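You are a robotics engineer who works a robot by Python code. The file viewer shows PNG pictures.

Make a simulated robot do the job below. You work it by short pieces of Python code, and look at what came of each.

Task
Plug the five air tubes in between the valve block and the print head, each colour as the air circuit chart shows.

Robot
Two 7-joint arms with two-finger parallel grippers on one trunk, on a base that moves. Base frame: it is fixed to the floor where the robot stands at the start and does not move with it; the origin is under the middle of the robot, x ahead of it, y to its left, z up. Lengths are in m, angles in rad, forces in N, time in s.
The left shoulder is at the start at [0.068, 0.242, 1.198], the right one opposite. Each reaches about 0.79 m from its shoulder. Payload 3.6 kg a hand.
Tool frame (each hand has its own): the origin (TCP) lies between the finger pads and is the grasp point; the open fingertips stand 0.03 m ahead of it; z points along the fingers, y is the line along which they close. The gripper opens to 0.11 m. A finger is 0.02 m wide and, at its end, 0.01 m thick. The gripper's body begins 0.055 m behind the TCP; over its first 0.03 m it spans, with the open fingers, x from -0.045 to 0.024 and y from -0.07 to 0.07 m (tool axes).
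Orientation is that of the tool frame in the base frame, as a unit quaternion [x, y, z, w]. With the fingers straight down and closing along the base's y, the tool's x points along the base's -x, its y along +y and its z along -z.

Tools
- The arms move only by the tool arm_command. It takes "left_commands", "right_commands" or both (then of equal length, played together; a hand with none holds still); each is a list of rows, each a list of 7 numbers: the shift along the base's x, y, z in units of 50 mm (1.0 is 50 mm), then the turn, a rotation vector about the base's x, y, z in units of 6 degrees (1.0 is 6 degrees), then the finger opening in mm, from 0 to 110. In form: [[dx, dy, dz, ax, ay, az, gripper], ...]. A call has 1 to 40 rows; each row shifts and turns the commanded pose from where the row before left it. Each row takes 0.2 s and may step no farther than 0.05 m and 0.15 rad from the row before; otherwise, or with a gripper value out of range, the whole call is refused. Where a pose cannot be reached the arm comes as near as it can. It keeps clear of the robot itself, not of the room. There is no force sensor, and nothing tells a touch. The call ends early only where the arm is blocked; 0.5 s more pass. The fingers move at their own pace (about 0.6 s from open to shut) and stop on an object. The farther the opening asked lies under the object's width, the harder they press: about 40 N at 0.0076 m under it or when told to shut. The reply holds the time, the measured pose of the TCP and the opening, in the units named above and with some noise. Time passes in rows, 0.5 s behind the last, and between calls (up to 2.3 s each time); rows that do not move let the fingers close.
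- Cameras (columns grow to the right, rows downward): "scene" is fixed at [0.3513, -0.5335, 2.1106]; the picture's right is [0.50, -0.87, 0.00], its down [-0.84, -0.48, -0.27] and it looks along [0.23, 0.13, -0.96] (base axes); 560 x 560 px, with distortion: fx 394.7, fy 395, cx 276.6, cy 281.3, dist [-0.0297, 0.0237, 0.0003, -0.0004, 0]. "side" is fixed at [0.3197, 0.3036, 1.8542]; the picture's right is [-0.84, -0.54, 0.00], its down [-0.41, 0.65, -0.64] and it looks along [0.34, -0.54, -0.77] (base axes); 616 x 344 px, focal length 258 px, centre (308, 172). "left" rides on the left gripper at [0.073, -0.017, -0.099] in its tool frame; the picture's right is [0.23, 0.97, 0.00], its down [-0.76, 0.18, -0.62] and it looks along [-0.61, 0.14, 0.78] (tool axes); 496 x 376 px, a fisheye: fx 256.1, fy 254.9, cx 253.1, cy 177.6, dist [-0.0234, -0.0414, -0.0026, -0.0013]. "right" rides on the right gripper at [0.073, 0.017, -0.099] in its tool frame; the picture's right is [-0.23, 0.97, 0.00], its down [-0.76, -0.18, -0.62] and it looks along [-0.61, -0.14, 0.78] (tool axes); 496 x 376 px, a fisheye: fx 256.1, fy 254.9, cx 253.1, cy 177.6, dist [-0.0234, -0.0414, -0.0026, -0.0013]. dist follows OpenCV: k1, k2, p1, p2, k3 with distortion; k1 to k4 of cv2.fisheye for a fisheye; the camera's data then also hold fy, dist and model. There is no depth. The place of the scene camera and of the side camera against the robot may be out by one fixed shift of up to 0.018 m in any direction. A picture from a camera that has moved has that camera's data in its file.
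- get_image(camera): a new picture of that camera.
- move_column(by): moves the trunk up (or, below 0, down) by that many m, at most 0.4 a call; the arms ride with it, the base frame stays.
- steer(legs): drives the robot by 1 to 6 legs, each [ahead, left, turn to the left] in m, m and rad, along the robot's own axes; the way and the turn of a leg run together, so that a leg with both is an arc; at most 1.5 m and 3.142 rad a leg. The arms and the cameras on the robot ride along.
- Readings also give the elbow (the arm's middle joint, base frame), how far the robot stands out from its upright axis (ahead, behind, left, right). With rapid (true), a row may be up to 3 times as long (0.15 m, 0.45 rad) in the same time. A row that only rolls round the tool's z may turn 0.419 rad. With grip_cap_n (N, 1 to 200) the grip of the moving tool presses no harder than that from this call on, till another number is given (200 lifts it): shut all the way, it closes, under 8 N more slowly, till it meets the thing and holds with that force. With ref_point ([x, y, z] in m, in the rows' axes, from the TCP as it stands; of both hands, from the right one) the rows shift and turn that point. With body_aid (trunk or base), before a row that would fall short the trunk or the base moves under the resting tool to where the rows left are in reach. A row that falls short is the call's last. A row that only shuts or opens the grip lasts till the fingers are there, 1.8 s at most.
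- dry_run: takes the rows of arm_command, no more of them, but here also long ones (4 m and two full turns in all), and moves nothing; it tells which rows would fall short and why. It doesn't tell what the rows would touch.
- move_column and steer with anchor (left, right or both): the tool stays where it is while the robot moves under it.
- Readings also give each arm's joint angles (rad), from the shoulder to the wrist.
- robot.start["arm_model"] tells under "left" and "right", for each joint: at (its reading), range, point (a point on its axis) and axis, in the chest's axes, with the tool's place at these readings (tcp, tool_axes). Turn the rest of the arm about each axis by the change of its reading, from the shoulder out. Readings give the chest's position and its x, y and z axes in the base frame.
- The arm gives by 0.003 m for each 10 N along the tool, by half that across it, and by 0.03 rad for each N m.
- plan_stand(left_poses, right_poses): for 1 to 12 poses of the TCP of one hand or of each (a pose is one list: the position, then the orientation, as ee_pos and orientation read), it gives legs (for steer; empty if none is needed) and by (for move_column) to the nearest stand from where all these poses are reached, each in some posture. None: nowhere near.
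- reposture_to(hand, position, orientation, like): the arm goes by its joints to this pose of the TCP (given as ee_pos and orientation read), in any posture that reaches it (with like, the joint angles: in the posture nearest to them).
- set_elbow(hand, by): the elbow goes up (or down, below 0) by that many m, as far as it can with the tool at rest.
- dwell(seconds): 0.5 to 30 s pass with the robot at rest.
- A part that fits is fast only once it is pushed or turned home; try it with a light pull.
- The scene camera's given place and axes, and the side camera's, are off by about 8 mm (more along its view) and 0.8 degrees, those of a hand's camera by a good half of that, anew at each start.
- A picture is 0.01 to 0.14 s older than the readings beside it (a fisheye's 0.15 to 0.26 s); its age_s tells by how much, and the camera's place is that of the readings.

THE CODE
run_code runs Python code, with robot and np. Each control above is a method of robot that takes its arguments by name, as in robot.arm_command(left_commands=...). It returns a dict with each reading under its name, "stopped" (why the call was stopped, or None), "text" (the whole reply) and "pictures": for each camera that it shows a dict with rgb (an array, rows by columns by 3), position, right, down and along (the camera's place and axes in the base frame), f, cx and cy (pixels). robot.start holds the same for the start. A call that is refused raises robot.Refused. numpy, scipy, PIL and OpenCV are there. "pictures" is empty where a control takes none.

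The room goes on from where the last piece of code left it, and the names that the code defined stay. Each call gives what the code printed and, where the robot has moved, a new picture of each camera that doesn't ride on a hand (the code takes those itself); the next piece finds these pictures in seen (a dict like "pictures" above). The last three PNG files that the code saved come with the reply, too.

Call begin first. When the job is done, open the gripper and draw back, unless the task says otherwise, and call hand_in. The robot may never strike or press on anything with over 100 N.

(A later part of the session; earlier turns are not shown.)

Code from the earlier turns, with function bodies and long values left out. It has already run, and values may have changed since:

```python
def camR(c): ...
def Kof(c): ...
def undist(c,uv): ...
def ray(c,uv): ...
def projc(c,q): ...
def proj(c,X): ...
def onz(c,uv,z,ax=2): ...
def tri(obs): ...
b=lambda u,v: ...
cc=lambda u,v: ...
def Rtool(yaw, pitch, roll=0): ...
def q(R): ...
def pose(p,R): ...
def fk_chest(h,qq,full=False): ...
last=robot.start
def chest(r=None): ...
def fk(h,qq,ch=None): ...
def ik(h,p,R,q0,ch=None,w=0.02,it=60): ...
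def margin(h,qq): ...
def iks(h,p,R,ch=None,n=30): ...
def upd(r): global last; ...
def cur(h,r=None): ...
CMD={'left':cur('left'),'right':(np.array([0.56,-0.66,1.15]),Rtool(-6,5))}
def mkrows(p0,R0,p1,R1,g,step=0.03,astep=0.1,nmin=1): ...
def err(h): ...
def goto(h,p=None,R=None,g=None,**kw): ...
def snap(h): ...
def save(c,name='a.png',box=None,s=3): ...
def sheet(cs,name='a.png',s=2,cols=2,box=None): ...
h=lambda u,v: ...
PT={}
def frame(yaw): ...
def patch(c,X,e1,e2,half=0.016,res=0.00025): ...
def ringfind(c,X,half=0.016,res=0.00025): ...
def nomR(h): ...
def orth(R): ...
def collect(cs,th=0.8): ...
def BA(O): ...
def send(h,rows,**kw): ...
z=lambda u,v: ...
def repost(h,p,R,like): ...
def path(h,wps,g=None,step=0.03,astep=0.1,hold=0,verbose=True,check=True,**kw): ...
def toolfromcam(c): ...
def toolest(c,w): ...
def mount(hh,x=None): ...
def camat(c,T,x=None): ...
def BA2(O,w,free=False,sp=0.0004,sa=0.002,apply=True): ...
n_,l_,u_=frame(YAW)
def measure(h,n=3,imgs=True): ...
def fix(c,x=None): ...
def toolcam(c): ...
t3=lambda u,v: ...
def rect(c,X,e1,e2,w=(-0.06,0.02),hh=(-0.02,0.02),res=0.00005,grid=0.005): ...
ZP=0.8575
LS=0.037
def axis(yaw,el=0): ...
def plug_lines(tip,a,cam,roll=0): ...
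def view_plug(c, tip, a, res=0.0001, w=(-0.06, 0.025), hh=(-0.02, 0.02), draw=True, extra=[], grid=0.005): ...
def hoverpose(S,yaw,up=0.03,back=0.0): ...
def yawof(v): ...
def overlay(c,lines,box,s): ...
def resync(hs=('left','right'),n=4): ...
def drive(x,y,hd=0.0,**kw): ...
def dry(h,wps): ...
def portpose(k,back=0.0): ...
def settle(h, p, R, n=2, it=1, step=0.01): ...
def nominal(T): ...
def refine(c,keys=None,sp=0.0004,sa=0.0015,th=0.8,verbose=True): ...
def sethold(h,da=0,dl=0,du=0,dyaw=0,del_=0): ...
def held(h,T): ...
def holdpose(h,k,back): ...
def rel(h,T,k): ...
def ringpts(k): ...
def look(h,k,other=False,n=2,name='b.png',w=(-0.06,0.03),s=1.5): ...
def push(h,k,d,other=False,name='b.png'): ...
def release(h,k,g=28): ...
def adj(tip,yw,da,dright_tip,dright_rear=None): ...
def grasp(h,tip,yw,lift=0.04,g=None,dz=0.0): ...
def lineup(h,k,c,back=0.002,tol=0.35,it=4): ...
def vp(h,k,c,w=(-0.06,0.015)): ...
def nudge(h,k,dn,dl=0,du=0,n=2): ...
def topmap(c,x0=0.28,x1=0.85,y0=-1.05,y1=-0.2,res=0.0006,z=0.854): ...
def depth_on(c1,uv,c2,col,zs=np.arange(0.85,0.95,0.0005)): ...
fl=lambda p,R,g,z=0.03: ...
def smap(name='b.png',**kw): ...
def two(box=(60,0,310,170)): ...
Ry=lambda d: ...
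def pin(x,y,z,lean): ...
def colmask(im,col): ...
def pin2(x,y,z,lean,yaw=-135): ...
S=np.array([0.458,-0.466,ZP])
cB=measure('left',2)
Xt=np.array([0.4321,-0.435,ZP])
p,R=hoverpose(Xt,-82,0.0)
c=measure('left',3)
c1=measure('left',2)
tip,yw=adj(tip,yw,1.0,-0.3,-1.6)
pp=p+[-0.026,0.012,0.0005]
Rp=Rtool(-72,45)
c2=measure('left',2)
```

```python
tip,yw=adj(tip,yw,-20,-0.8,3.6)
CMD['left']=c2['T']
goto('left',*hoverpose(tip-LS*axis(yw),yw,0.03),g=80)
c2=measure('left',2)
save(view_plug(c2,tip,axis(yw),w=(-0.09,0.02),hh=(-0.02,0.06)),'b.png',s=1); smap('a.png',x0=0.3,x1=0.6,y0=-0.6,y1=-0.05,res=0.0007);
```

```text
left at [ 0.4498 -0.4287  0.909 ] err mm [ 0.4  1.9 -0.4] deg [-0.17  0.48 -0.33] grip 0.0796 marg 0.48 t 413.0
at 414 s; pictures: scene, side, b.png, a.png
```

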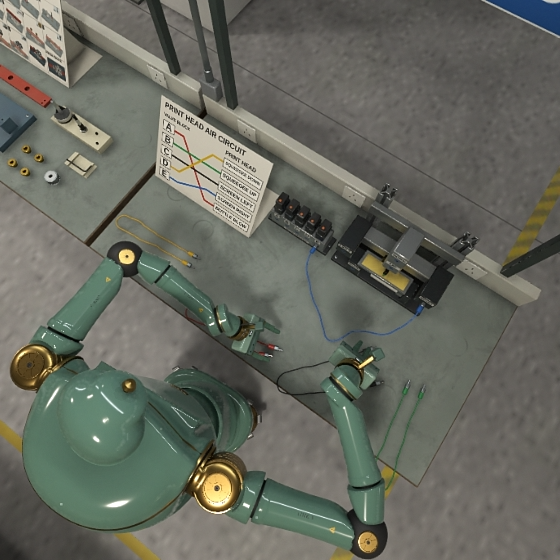

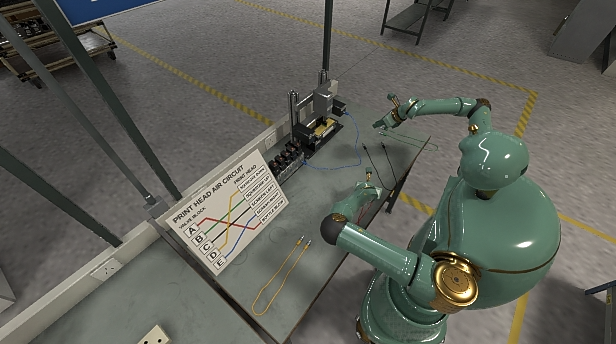

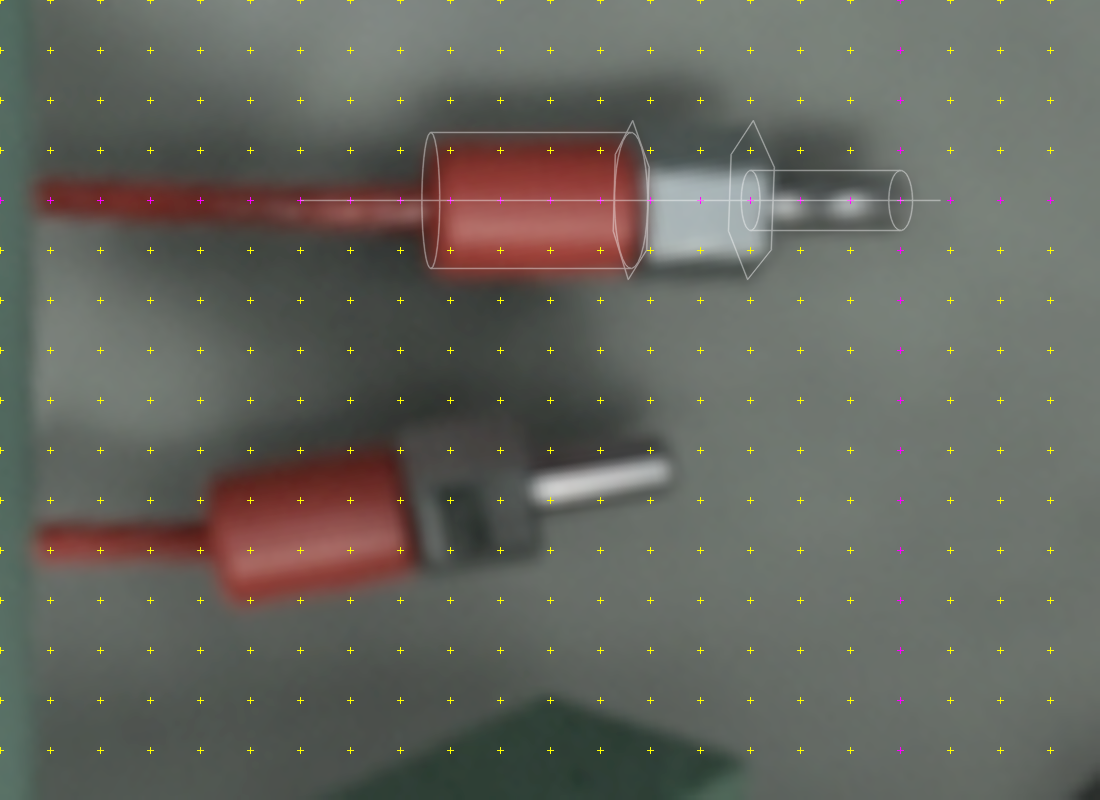

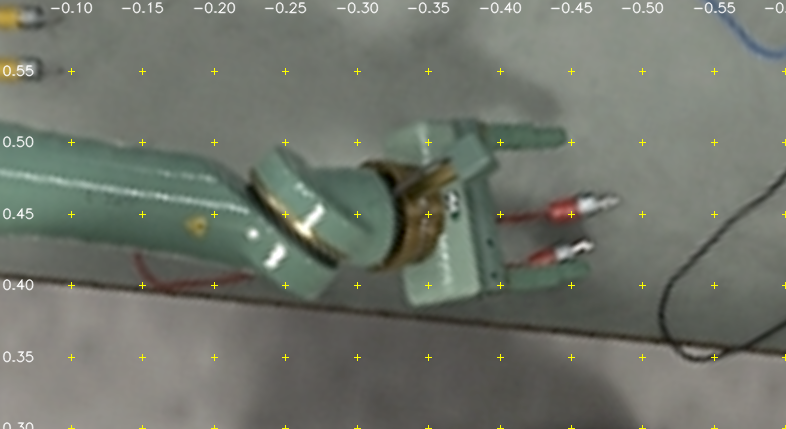

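```python
tip,yw=adj(tip,yw,0,-0.3,0.4)
CMD['left']=c2['T']
c2=grasp('left',tip,yw,g=20)
```

```text
err [1.2 0.2 0.3]
err [-1.4 -0.9  1.8]
closed err [ 0.3 -0.3  0.1] grip 0.0122
left at [ 0.4482 -0.4308  0.9188] err mm [-1.9 -0.8 -0.2] deg [ 0.07 -0.07  0.2 ] grip 0.0122 marg 0.48 t 423.1
at 424 s; pictures: scene, side, b.png, a.png
```

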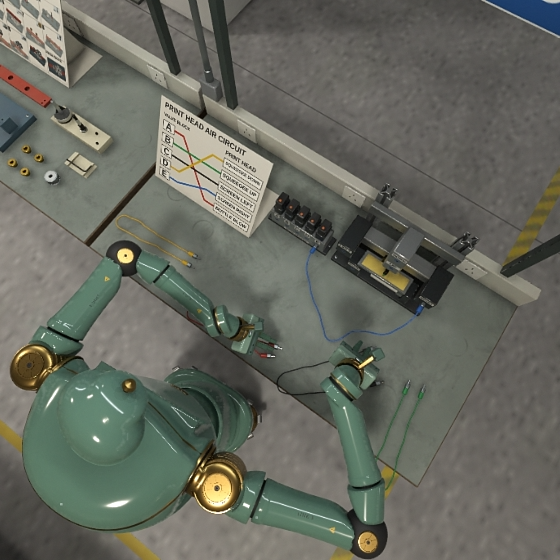

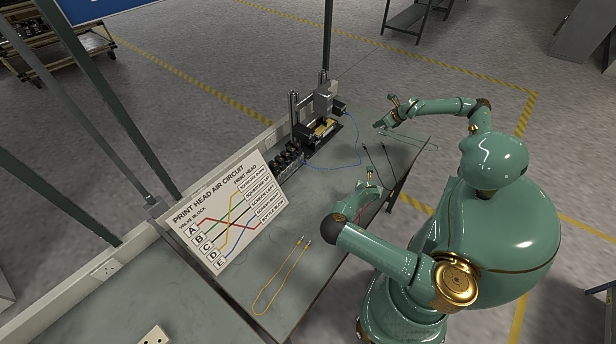

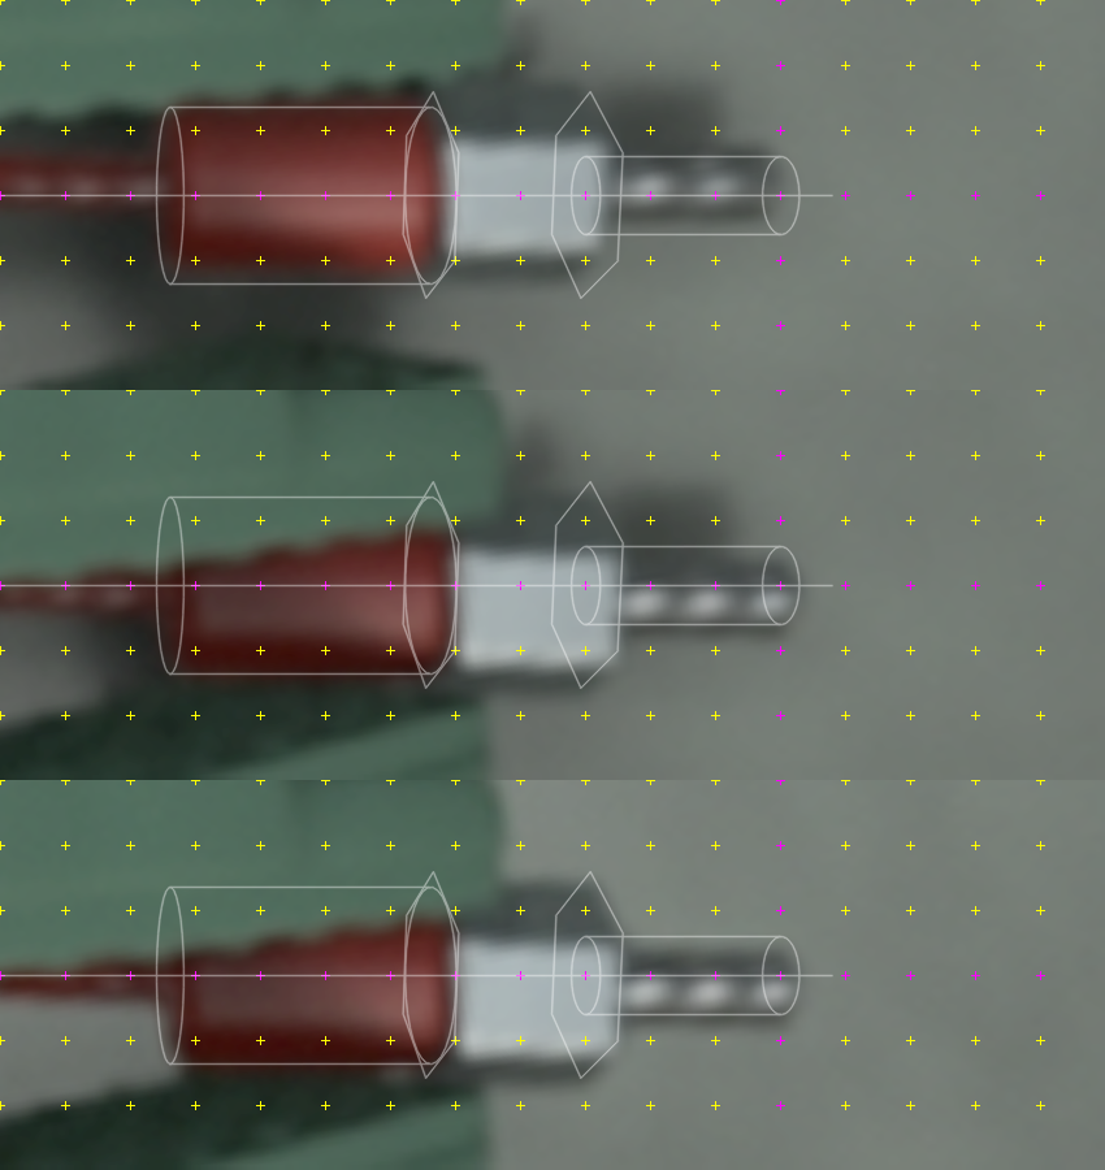

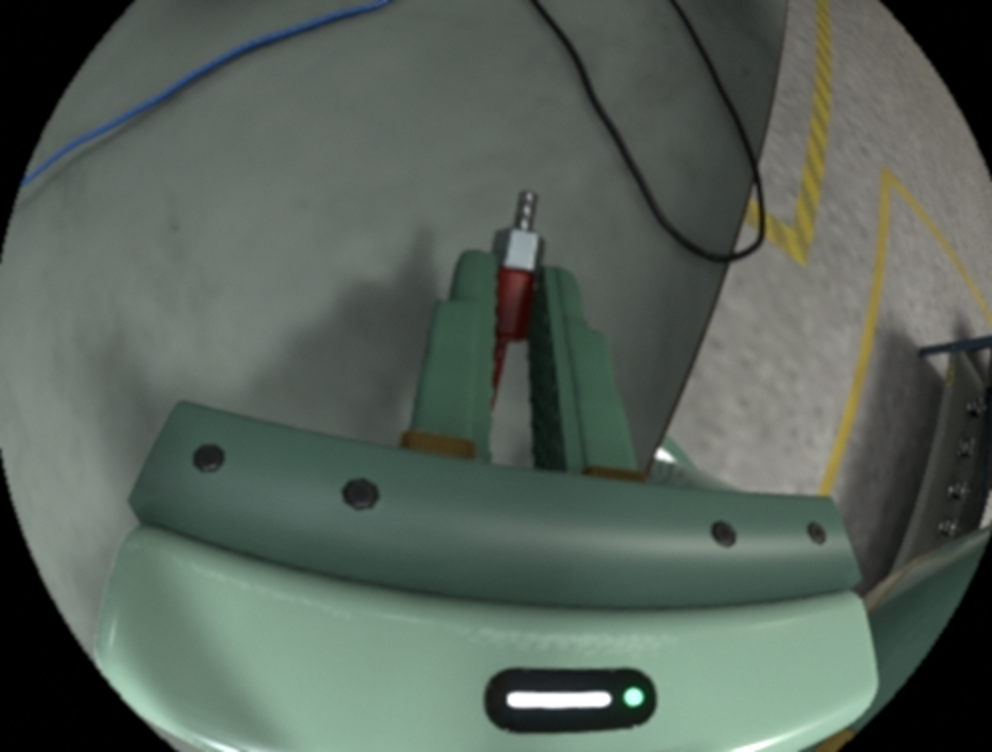

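```python
sethold('left',-0.1,-0.8,-0.1,0,0)
path('left',[([0.52,-0.42,0.94],Rtool(-58,45)),([0.62,-0.35,0.95],Rtool(-28,45))],step=0.02,astep=0.08)
goto('right',[0.50,-0.76,1.1])
drive(0.115,-0.30,anchor='left')
p,R=holdpose('left','A',0.025)
print(dry('left',[(p-0.04*n_+[0,-0.02,0.01],R),(p,R),holdpose('left','A',-0.022)]))
path('left',[(p-0.04*n_+[0,-0.02,0.01],R),(p,R)],step=0.015,astep=0.08)
cs=look('left','A',w=(-0.06,0.04),s=1.2); print(last['left_joint angles'])
save(cs[0],'a.png',s=2)
```

```text
left at [ 0.6199 -0.3487  0.9491] err mm [-0.1  1.3 -0.9] deg [0.18 0.12 0.12] grip 0.0122 marg 0.54 t 427.0
right at [ 0.5011 -0.7612  1.101 ] err mm [ 1.1 -1.2  1. ] deg [ 0.14 -0.01  0.29] grip 0.0158 marg 0.4 t 428.2
base [0.1076, -0.3039, -0.004] None [ 0.6177 -0.3496  0.9491] [ 0.5598 -0.7902  1.1004]
every row is in reach
left at [ 0.7494 -0.245   0.9184] err mm [-0.8  0.4  0.8] deg [-0.02 -0.22 -0.06] grip 0.0122 marg 0.72 t 435.0
left rings ['B', 'C', 'D', 'A'] shift [ 1.65 -0.04  0.44] [ 0.01 -0.04  0.01] res px 0.09
tip-port [-24.81   0.56   1.1 ] [-0.01  0.16]
[1.58, 0.314, -1.84, 1.452, 0.962, -1.166, -1.372]
at 436 s; pictures: scene, side, b.png, a.png
```

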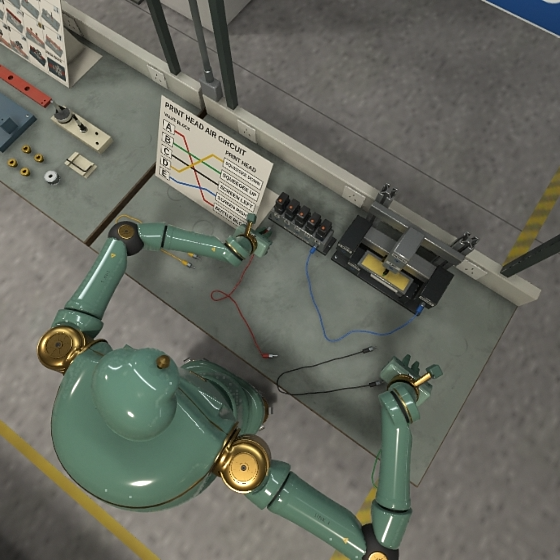

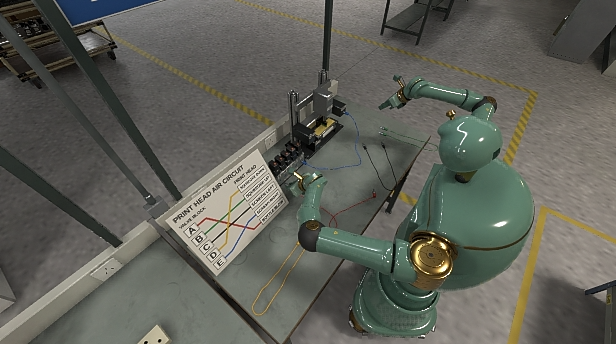

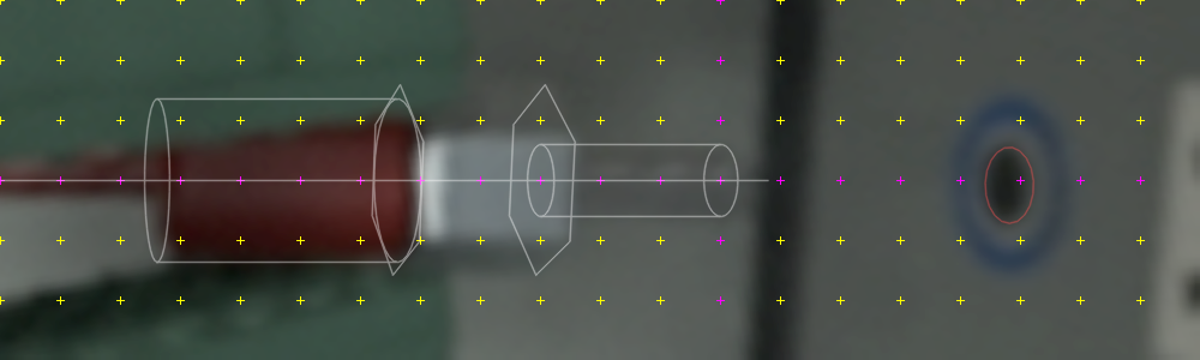

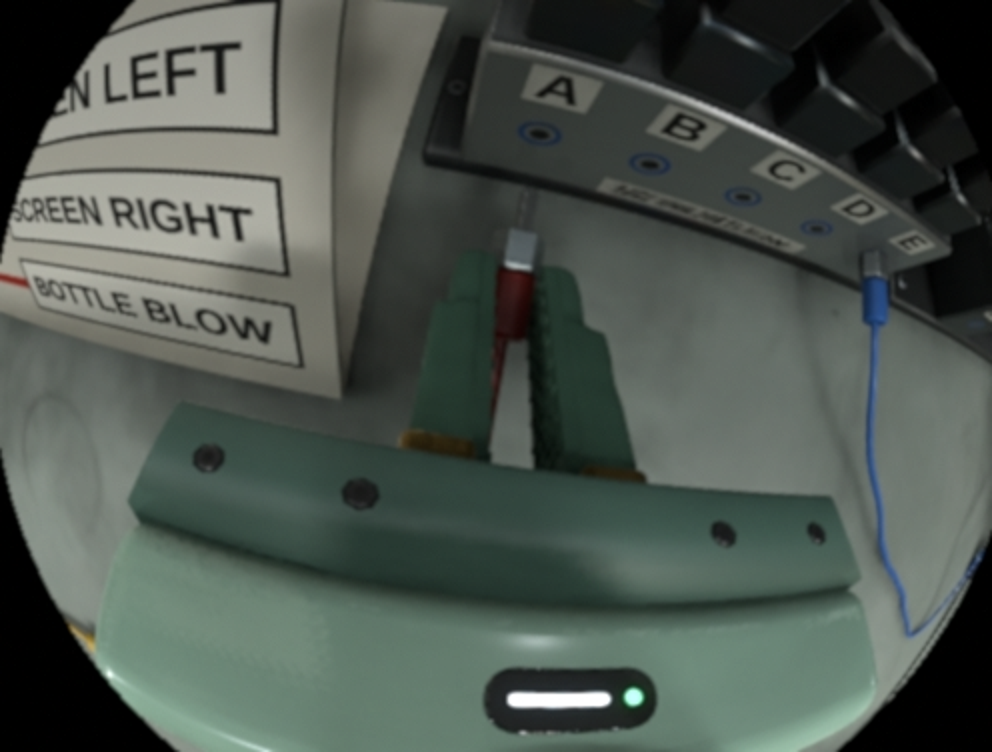

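```python
c=cs[0]
cb=onz(c,h(340,398),0.851); ct=np.array([0.8937-0.005,-0.212+0.005,1.112]); cl_=np.array([0.7849-0.0075,0.2175+0.005,0.851]); print(cb)
nn=np.cross(ct-cb,cl_-cb); nn/=np.linalg.norm(nn); nn*=-np.sign(nn[0])
p,R=holdpose('left','A',-0.015)
for x in (-0.045,0.024):
    for z_ in (-0.055,-0.085):
        X=p+R@[x,-0.07,z_]; print(X,round((X-cb)@nn*1000))
X=p+R@[0.073,-0.017,-0.099]; print('cam',X,round((X-cb)@nn*1000))
def lineup(h,k,c,back=0.002,ub=0.0,tol=0.4,it=4):
    tgt=np.array([-back*1000,0,ub])
    CMD[h]=c['T']; p,R=holdpose(h,k,back); goto(h,p+ub/1000*u_,R,step=0.006,verbose=False)
    for i in range(it):
        c=refine(measure(h,3),verbose=False); e,an=rel(h,c['T'],k); print('tip-port',e,an)
        d=e-tgt
        if abs(d[1])<tol and abs(d[2])<tol+0.2 or i==it-1: break
        goto(h,CMD[h][0]-(d[0]*n_+0.8*d[1]*l_+0.7*d[2]*u_)/1000,verbose=False)
    # re-base the commanded pose on the real one
    CMD[h]=(CMD[h][0]+(e[0]-rel(h,CMD[h],k)[0][0])/1000*n_,CMD[h][1])
    return c
def start(h,k,c,ub):
    c=lineup(h,k,c,ub=ub); ims=[vp(h,k,c)]
    c=nudge(h,k,4.0-rel(h,CMD[h],k)[0][0]); ims.append(vp(h,k,c))
    if rel(h,c['T'],k)[0][0]>1.2:
        c=nudge(h,k,3); ims.append(vp(h,k,c))
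    save(np.vstack(ims),'b.png',s=1.2); return c
def finish(h,k):
    ims=[]
    for t in [13,19,22,11.8]:
        c=nudge(h,k,t-rel(h,CMD[h],k)[0][0]); e=rel(h,c['T'],k)[0][0]
        if t>=22 or t<12: ims.append(vp(h,k,c))
        if t==13 and e<7 or t==19 and e<11 or t in (22,11.8) and e<13.7:
            save(np.vstack(ims+[vp(h,k,c)]),'b.png',s=1.2); print('NOT HOME'); return False
    release(h,k)
    c=refine(measure(h,2),verbose=False); ims.append(view_plug(c,PT[k]+0.015*n_,n_,w=(-0.06,0.015),hh=(-0.012,0.012)))
    save(np.vstack(ims),'b.png',s=1.2); return True
sethold('left',-0.1,-1.0,-0.1,0,0)
c=start('left','A',c,-0.3)
```

```text
[ 0.7341 -0.1924  0.851 ]
[ 0.7268 -0.1726  0.9246] 46
[ 0.7057 -0.1704  0.9459] 75
[ 0.7753 -0.1776  0.9734] 29
[ 0.7542 -0.1754  0.9946] 58
cam [ 0.7734 -0.2307  1.0392] 59
tip-port [-1.7  -0.57 -0.43] [0.01 0.16]
tip-port [-1.69 -0.55 -0.41] [0.02 0.16]
tip-port [-1.84  0.13  0.15] [-0.02  0.16]
cmd [ 4.    0.9  -0.13] real [ 3.31 -0.38 -1.38] [-0.14 -0.17] grip 0.0122
cmd [ 7.    0.9  -0.13] real [ 5.03 -0.35 -1.11] [-0.15 -0.28] grip 0.0122
at 446 s; pictures: scene, side, b.png
```

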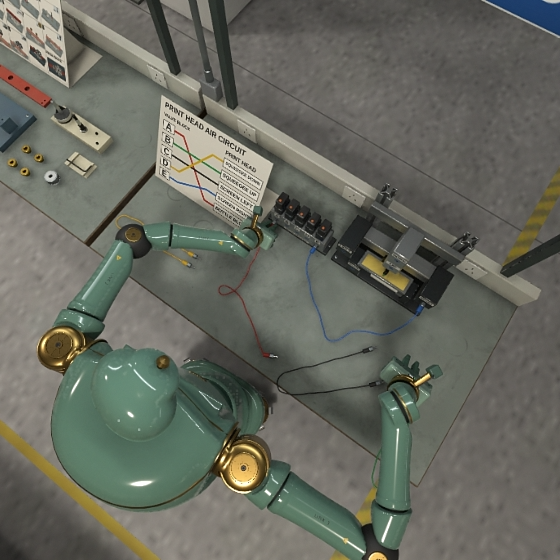

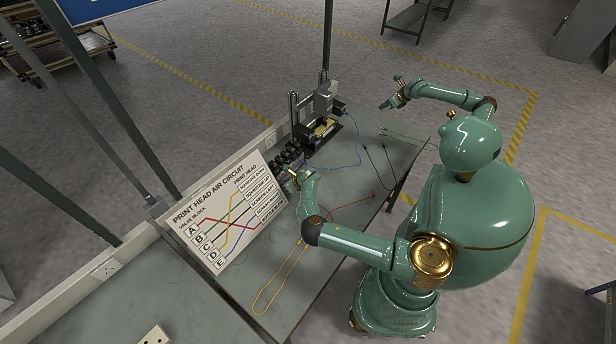

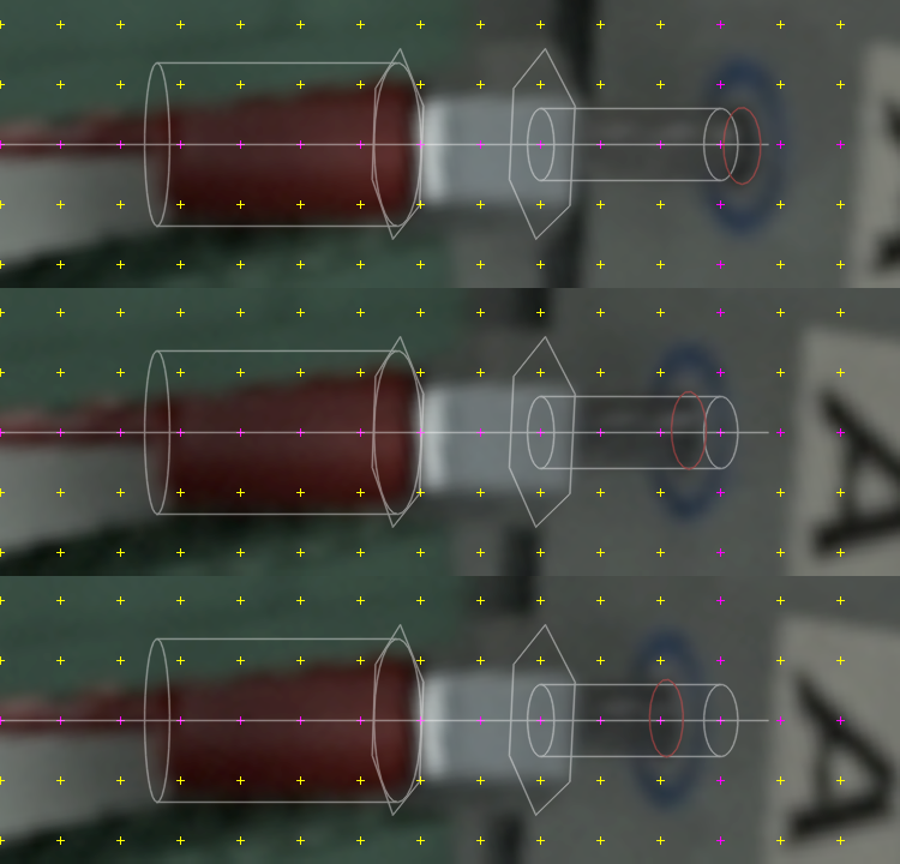

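```python
goto('left',CMD['left'][0]-0.0006*l_-0.0005*u_,verbose=False)
ok=finish('left','A')
if ok:
    path('left',[([0.62,-0.27,1.02],None),([0.52,-0.12,1.08],Rtool(-30,45))])
    smap('a.png',y1=0.0,y0=-0.95,res=0.0008);
```

```text
cmd [13.    0.3  -0.63] real [ 9.84 -0.33 -1.18] [ 0.13 -0.52] grip 0.0122
no rings
cmd [19.    0.3  -0.63] real [13.61 -0.97 -1.42] [-0.03 -0.65] grip 0.0122
no rings
cmd [22.    0.3  -0.63] real [14.13 -1.07 -1.34] [-0.15 -0.75] grip 0.0122
cmd [11.8   0.3  -0.63] real [14.69 -0.69 -1.48] [-0.05  0.26] grip 0.0122
left at [ 0.7494 -0.2457  0.9565] err mm [-1.3 -0.8 -0.4] deg [ 0.03 -0.12 -0.17] grip 0.0282 marg 0.73 t 457.7
left hand would fall short: row 11, 12 (row 11: joint 4 at its end (1 is at the shoulder); short by 0.018 m and 0.035 rad; the last pose is in reach with the trunk moved by 0.1 m; with body_aid the robot looks for a place from which the rows are in reach)
Traceback (most recent call last):
  File "code76", line 5, in <module>
    path('left',[([0.62,-0.27,1.02],None),([0.52,-0.12,1.08],Rtool(-30,45))])
    ~~~~^^^^^^^^^^^^^^^^^^^^^^^^^^^^^^^^^^^^^^^^^^^^^^^^^^^^^^^^^^^^^^^^^^^^^
  File "code17", line 12, in path
    print(d['text']); raise RuntimeError('dry run')
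                      ^^^^^^^^^^^^^^^^^^^^^^^^^^^^^
RuntimeError: dry run
at 459 s; pictures: scene, side, b.png
```

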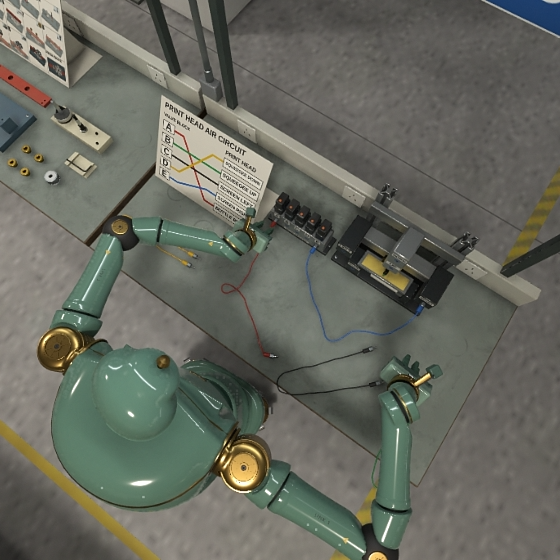

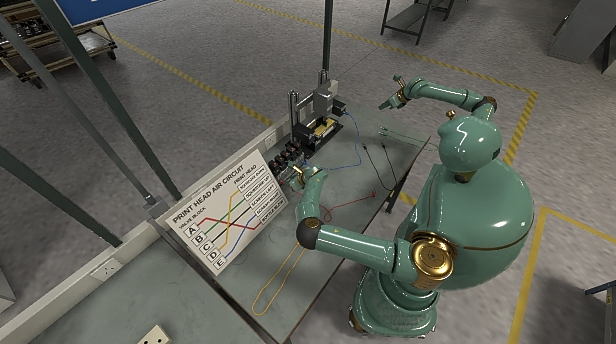

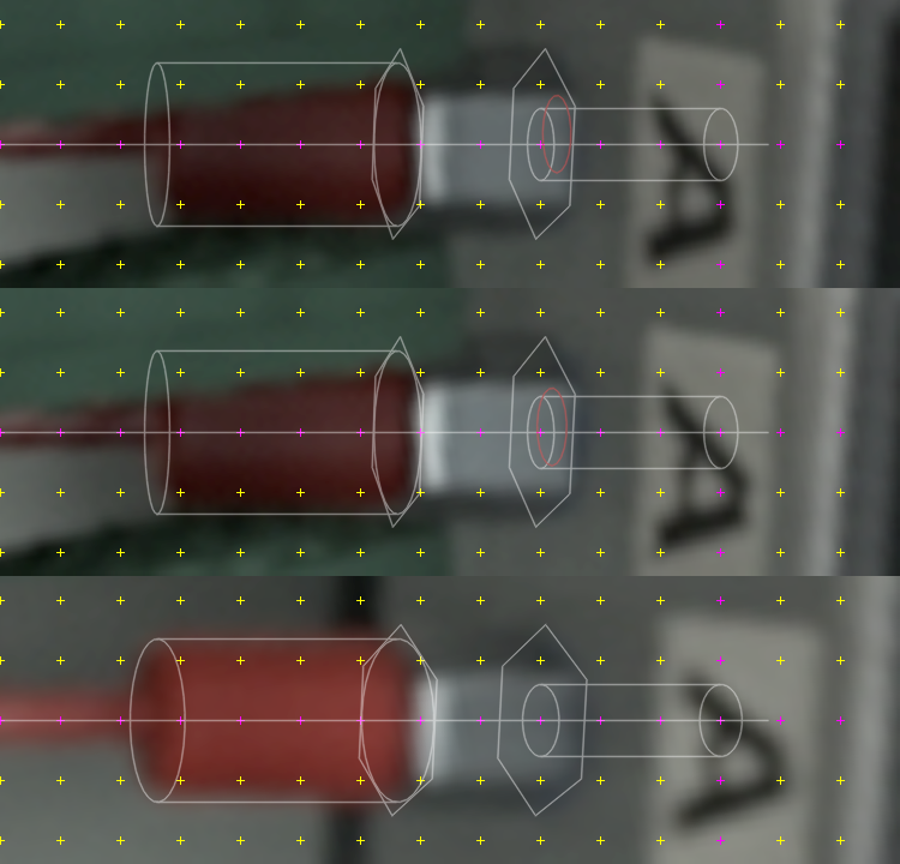

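```python
goto('left',[0.62,-0.29,1.02],Rtool(-20,45))
drive(0.05,-0.30,anchor='left')
c=smap('a.png',x0=0.3,x1=0.85,y0=-0.65,y1=-0.1,res=0.0007)
m=colmask(c['rgb'],'red'); 
S=np.array([0.418,-0.432,ZP]); yw=-72
wp=[([0.48,-0.38,0.99],Rtool(-55,45)),hoverpose(S,yw,0.035)]
print(dry('left',wp))
path('left',wp,g=26)
c2=measure('left',2); print(last['left_joint angles'])
tip=S+LS*axis(yw)
save(view_plug(c2,tip,axis(yw),w=(-0.08,0.03),hh=(-0.025,0.025)),'b.png',s=1)
```

```text
left at [ 0.6199 -0.292   1.0171] err mm [-0.1 -2.  -2.9] deg [ 0.05 -0.02  0.32] grip 0.0282 marg 0.47 t 460.3
base [0.0514, -0.2987, 0.001] None [ 0.6209 -0.2918  1.0169] [ 0.5037 -0.7852  1.0998]
every row is in reach
left at [ 0.4133 -0.4197  0.9159] err mm [-0.2 -1.5  1.5] deg [0.01 0.29 0.11] grip 0.0261 marg 0.5 t 466.9
[1.538, 0.211, -1.901, 2.018, 0.834, -0.869, -1.941]
at 468 s; pictures: scene, side, a.png, b.png
```

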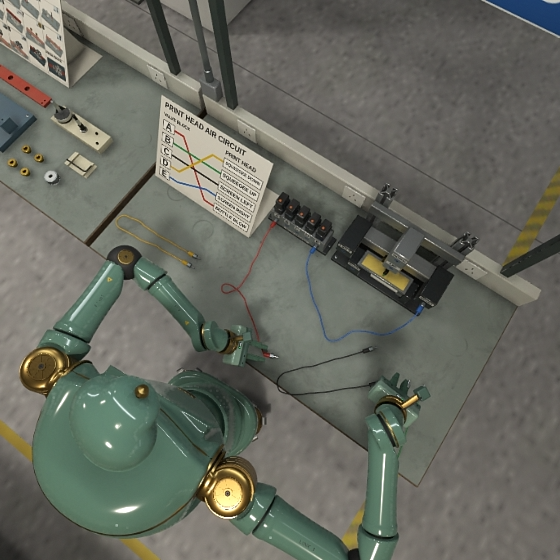

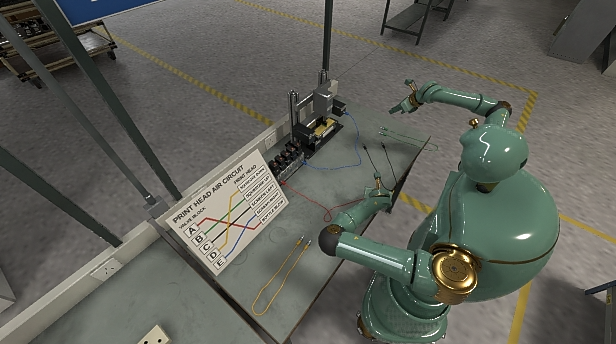

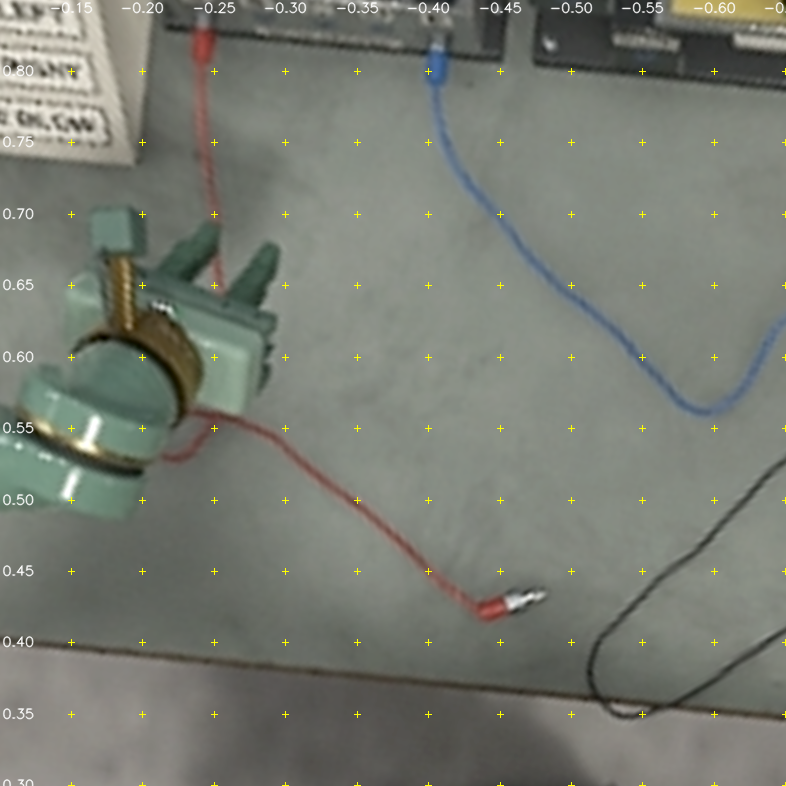

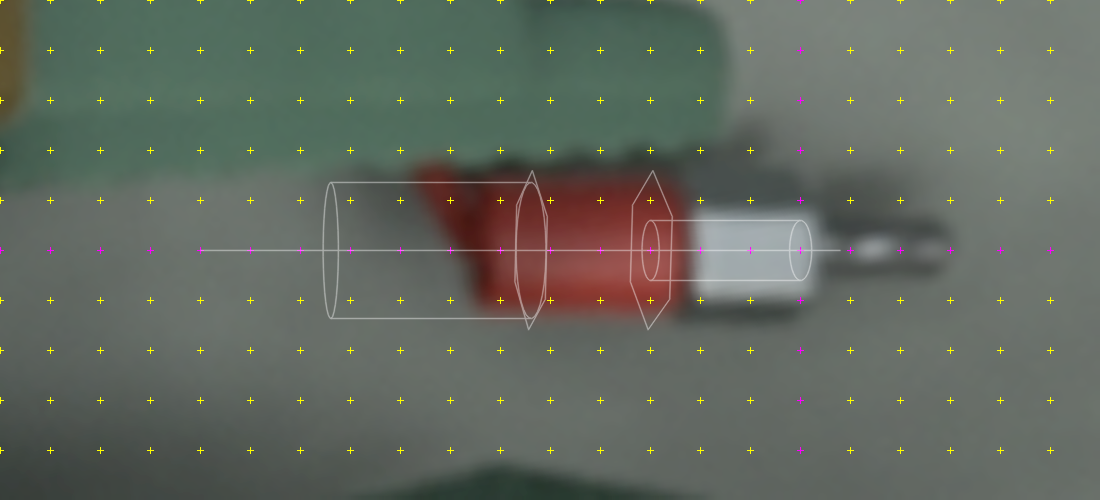

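```python
tip,yw=adj(tip,yw,14.2,-0.3,-0.6)
CMD['left']=c2['T']
c2=grasp('left',tip,yw,g=24)
```

```text
err [-0.8  0.4 -0.2]
err [-0.1  0.9  1.2]
closed err [ 0.3  0.9 -0.4] grip 0.0119
left at [ 0.4189 -0.4315  0.9192] err mm [ 0.3  0.7 -0.3] deg [ 0.28 -0.08 -0.07] grip 0.0119 marg 0.54 t 476.5
at 477 s; pictures: scene, side, b.png, a.png
```

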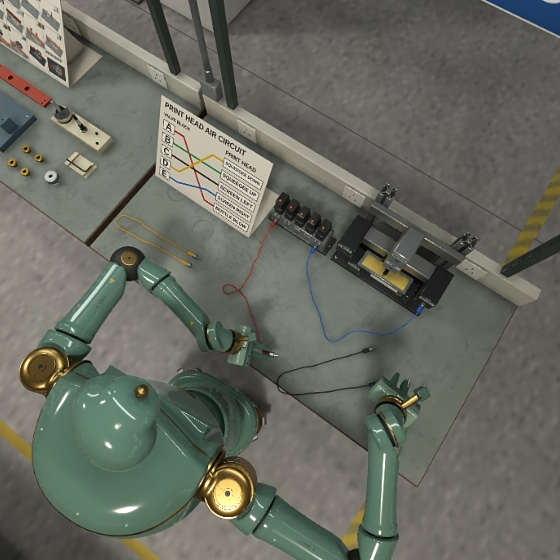

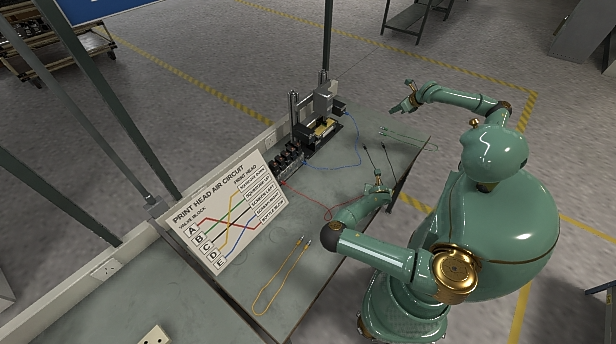

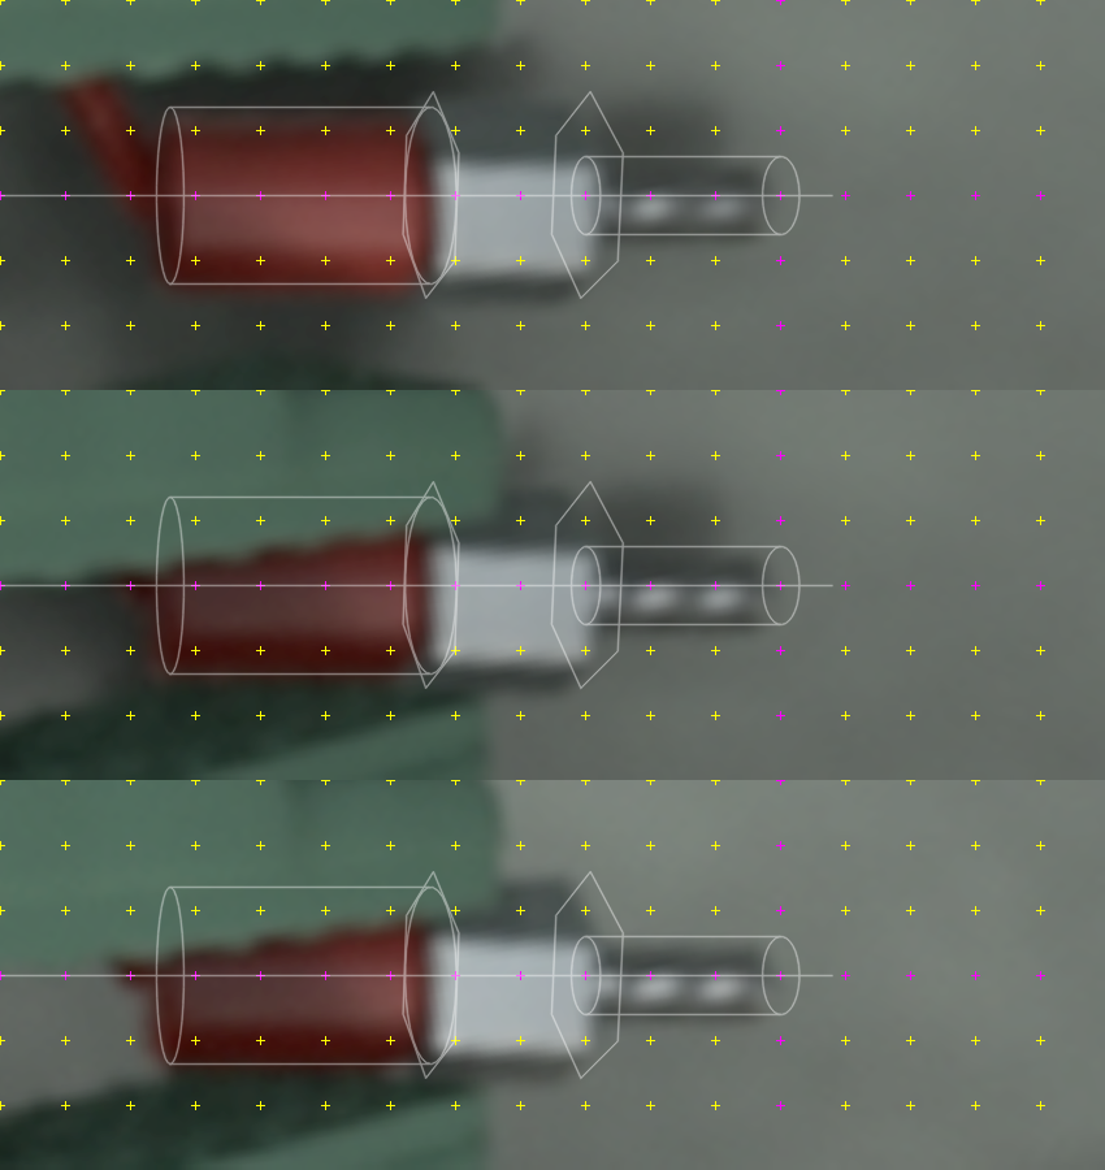

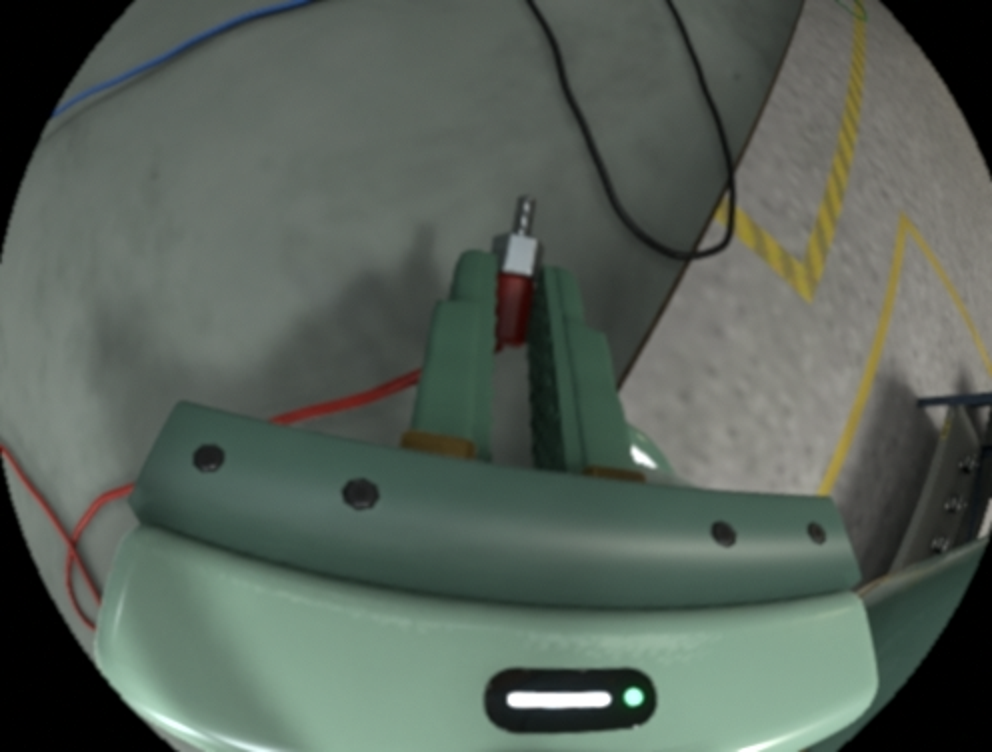

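```python
sethold('left',-2.2,-0.7,0.4,0,0)
path('left',[([0.46,-0.46,1.0],Rtool(-60,45)),([0.52,-0.50,1.1],Rtool(-40,45))],step=0.015,astep=0.08)
smap('a.png',x0=0.3,x1=0.85,y0=-0.65,y1=-0.1,res=0.0008)
save(robot.get_image(camera='side')['pictures']['side'],'c.png',box=(250,110,430,260),s=5)
```

```text
left at [ 0.5219 -0.498   1.0997] err mm [ 1.9  2.  -0.3] deg [-0.24 -0.19  0.08] grip 0.0119 marg 0.28 t 481.1
at 481 s; pictures: scene, side, a.png, c.png
```

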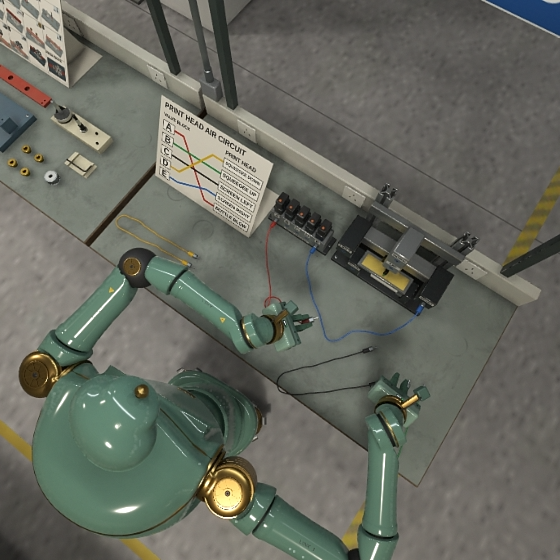

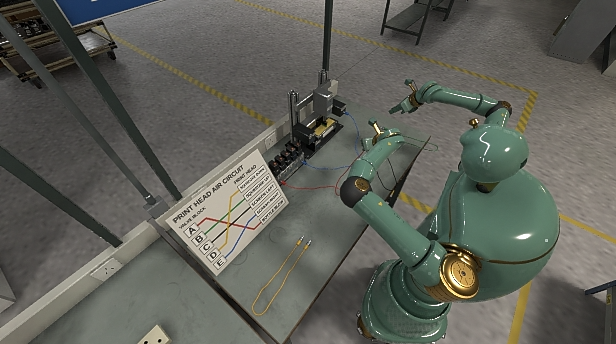

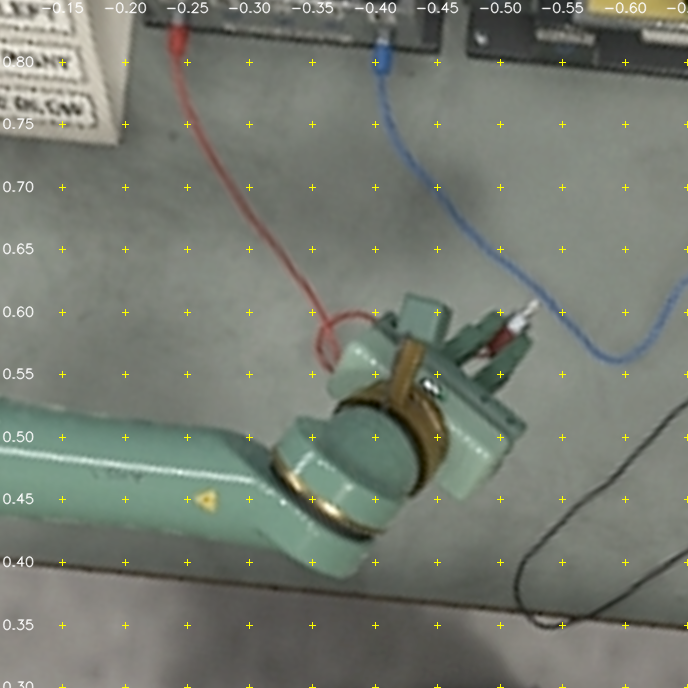

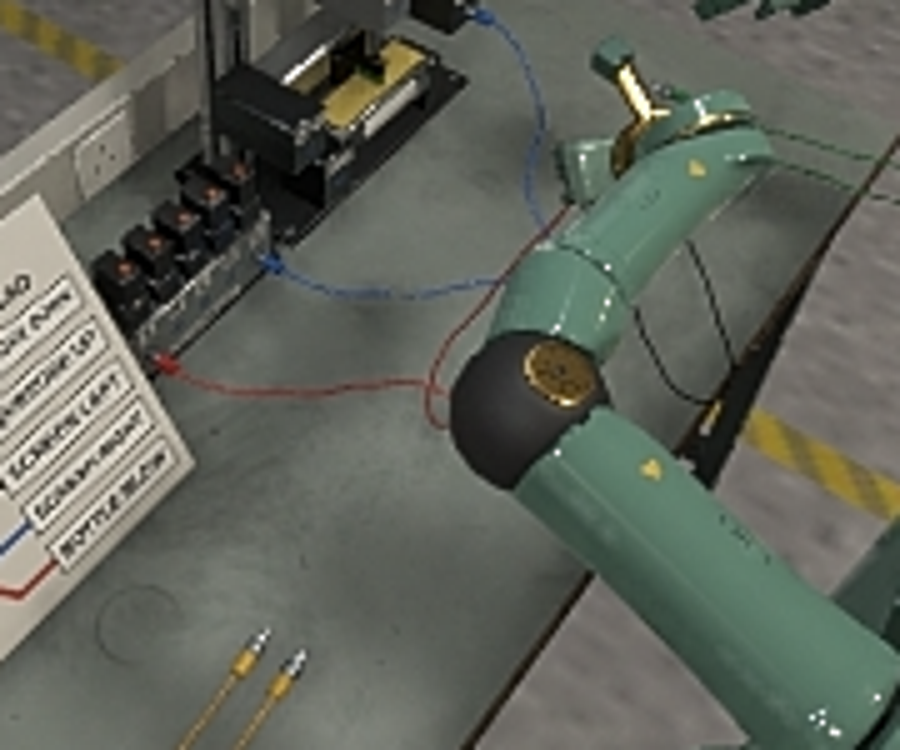

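```python
path('left',[([0.60,-0.49,1.0],Rtool(-20,45))],step=0.02,astep=0.08)
drive(0.10,-0.52,anchor='left')
p,R=holdpose('left','BLOW',0.025)
wp=[(p-0.03*n_+[0,0,0.04],R),(p,R)]
print(dry('left',wp+[holdpose('left','BLOW',-0.022)]))
path('left',wp,step=0.015,astep=0.08)
cs=look('left','BLOW',w=(-0.06,0.04),s=1.2); print(last['left_joint angles'])
save(cs[0],'a.png',s=2)
```

```text
left at [ 0.6006 -0.49    1.001 ] err mm [0.6 0.  1. ] deg [-0.08  0.01  0.03] grip 0.0119 marg 0.13 t 482.9
base [0.1021, -0.5175, -0.002] None [ 0.6002 -0.4897  1.0011] [ 0.5494 -1.006   1.1003]
every row is in reach
left at [ 0.7209 -0.545   0.9132] err mm [-0.  -0.5 -2.6] deg [ 0.23 -0.23 -0.08] grip 0.0119 marg 0.47 t 493.2
left rings ['BLOW', 'D'] shift [0.57 0.16 0.05] [-0.03 -0.01  0.02] res px 0.06
tip-port [-24.21   0.18  -1.77] [0.   0.15]
[1.63, 0.07, -1.943, 1.34, 1.042, -1.22, -1.213]
at 494 s; pictures: scene, side, b.png, a.png
```

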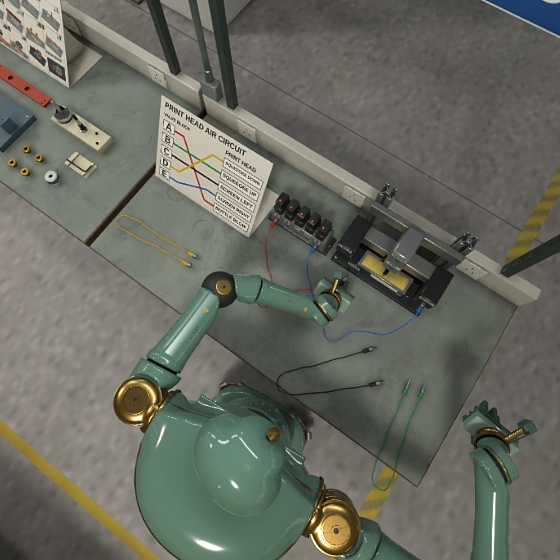

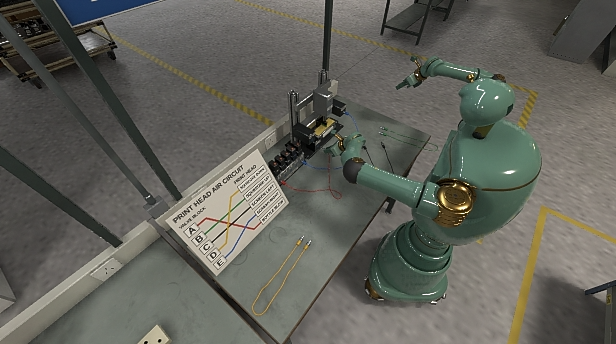

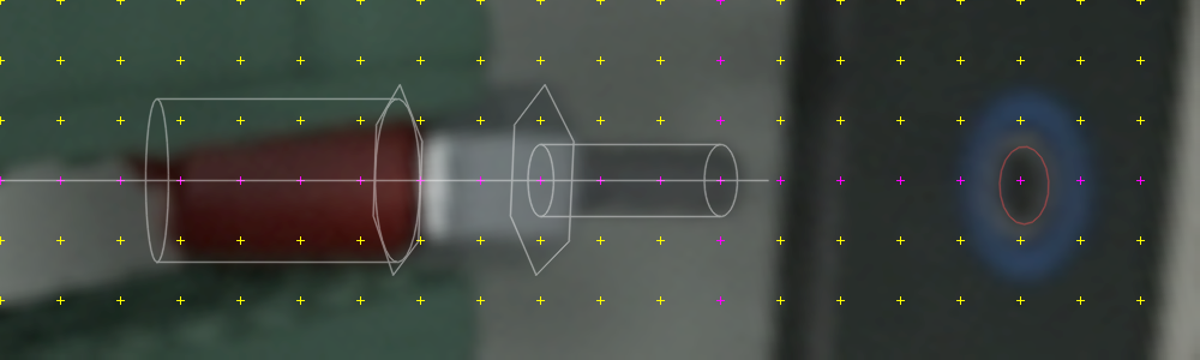

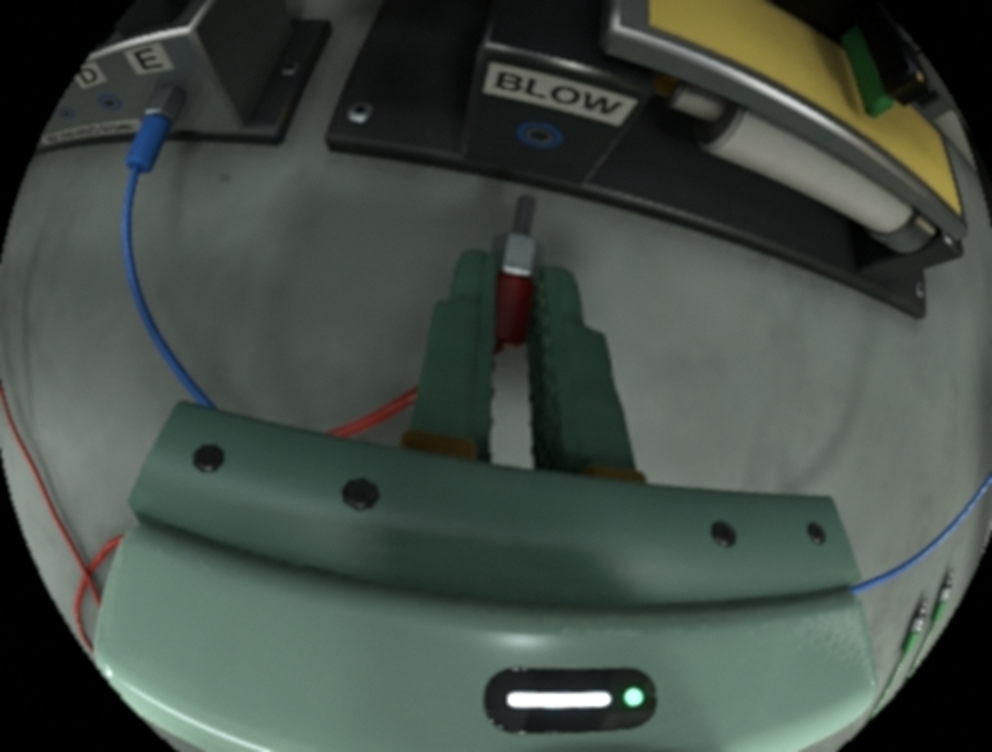

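```python
sethold('left',-1.9,-0.8,0.4,0,0)
c=start('left','BLOW',cs[0],-0.7)
```

```text
no rings
tip-port [-3.37 -0.49  0.07] [ 0.04 -0.11]
no rings
tip-port [-1.18 -0.26 -0.36] [ 0.06 -0.09]
no rings
cmd [ 4.    0.39 -1.24] real [ 4.09 -0.35 -1.42] [-0.08 -0.38] grip 0.0119
no rings
cmd [ 7.    0.39 -1.24] real [ 4.38 -0.33 -1.4 ] [-0.08 -0.54] grip 0.0119
at 503 s; pictures: scene, side, b.png
```

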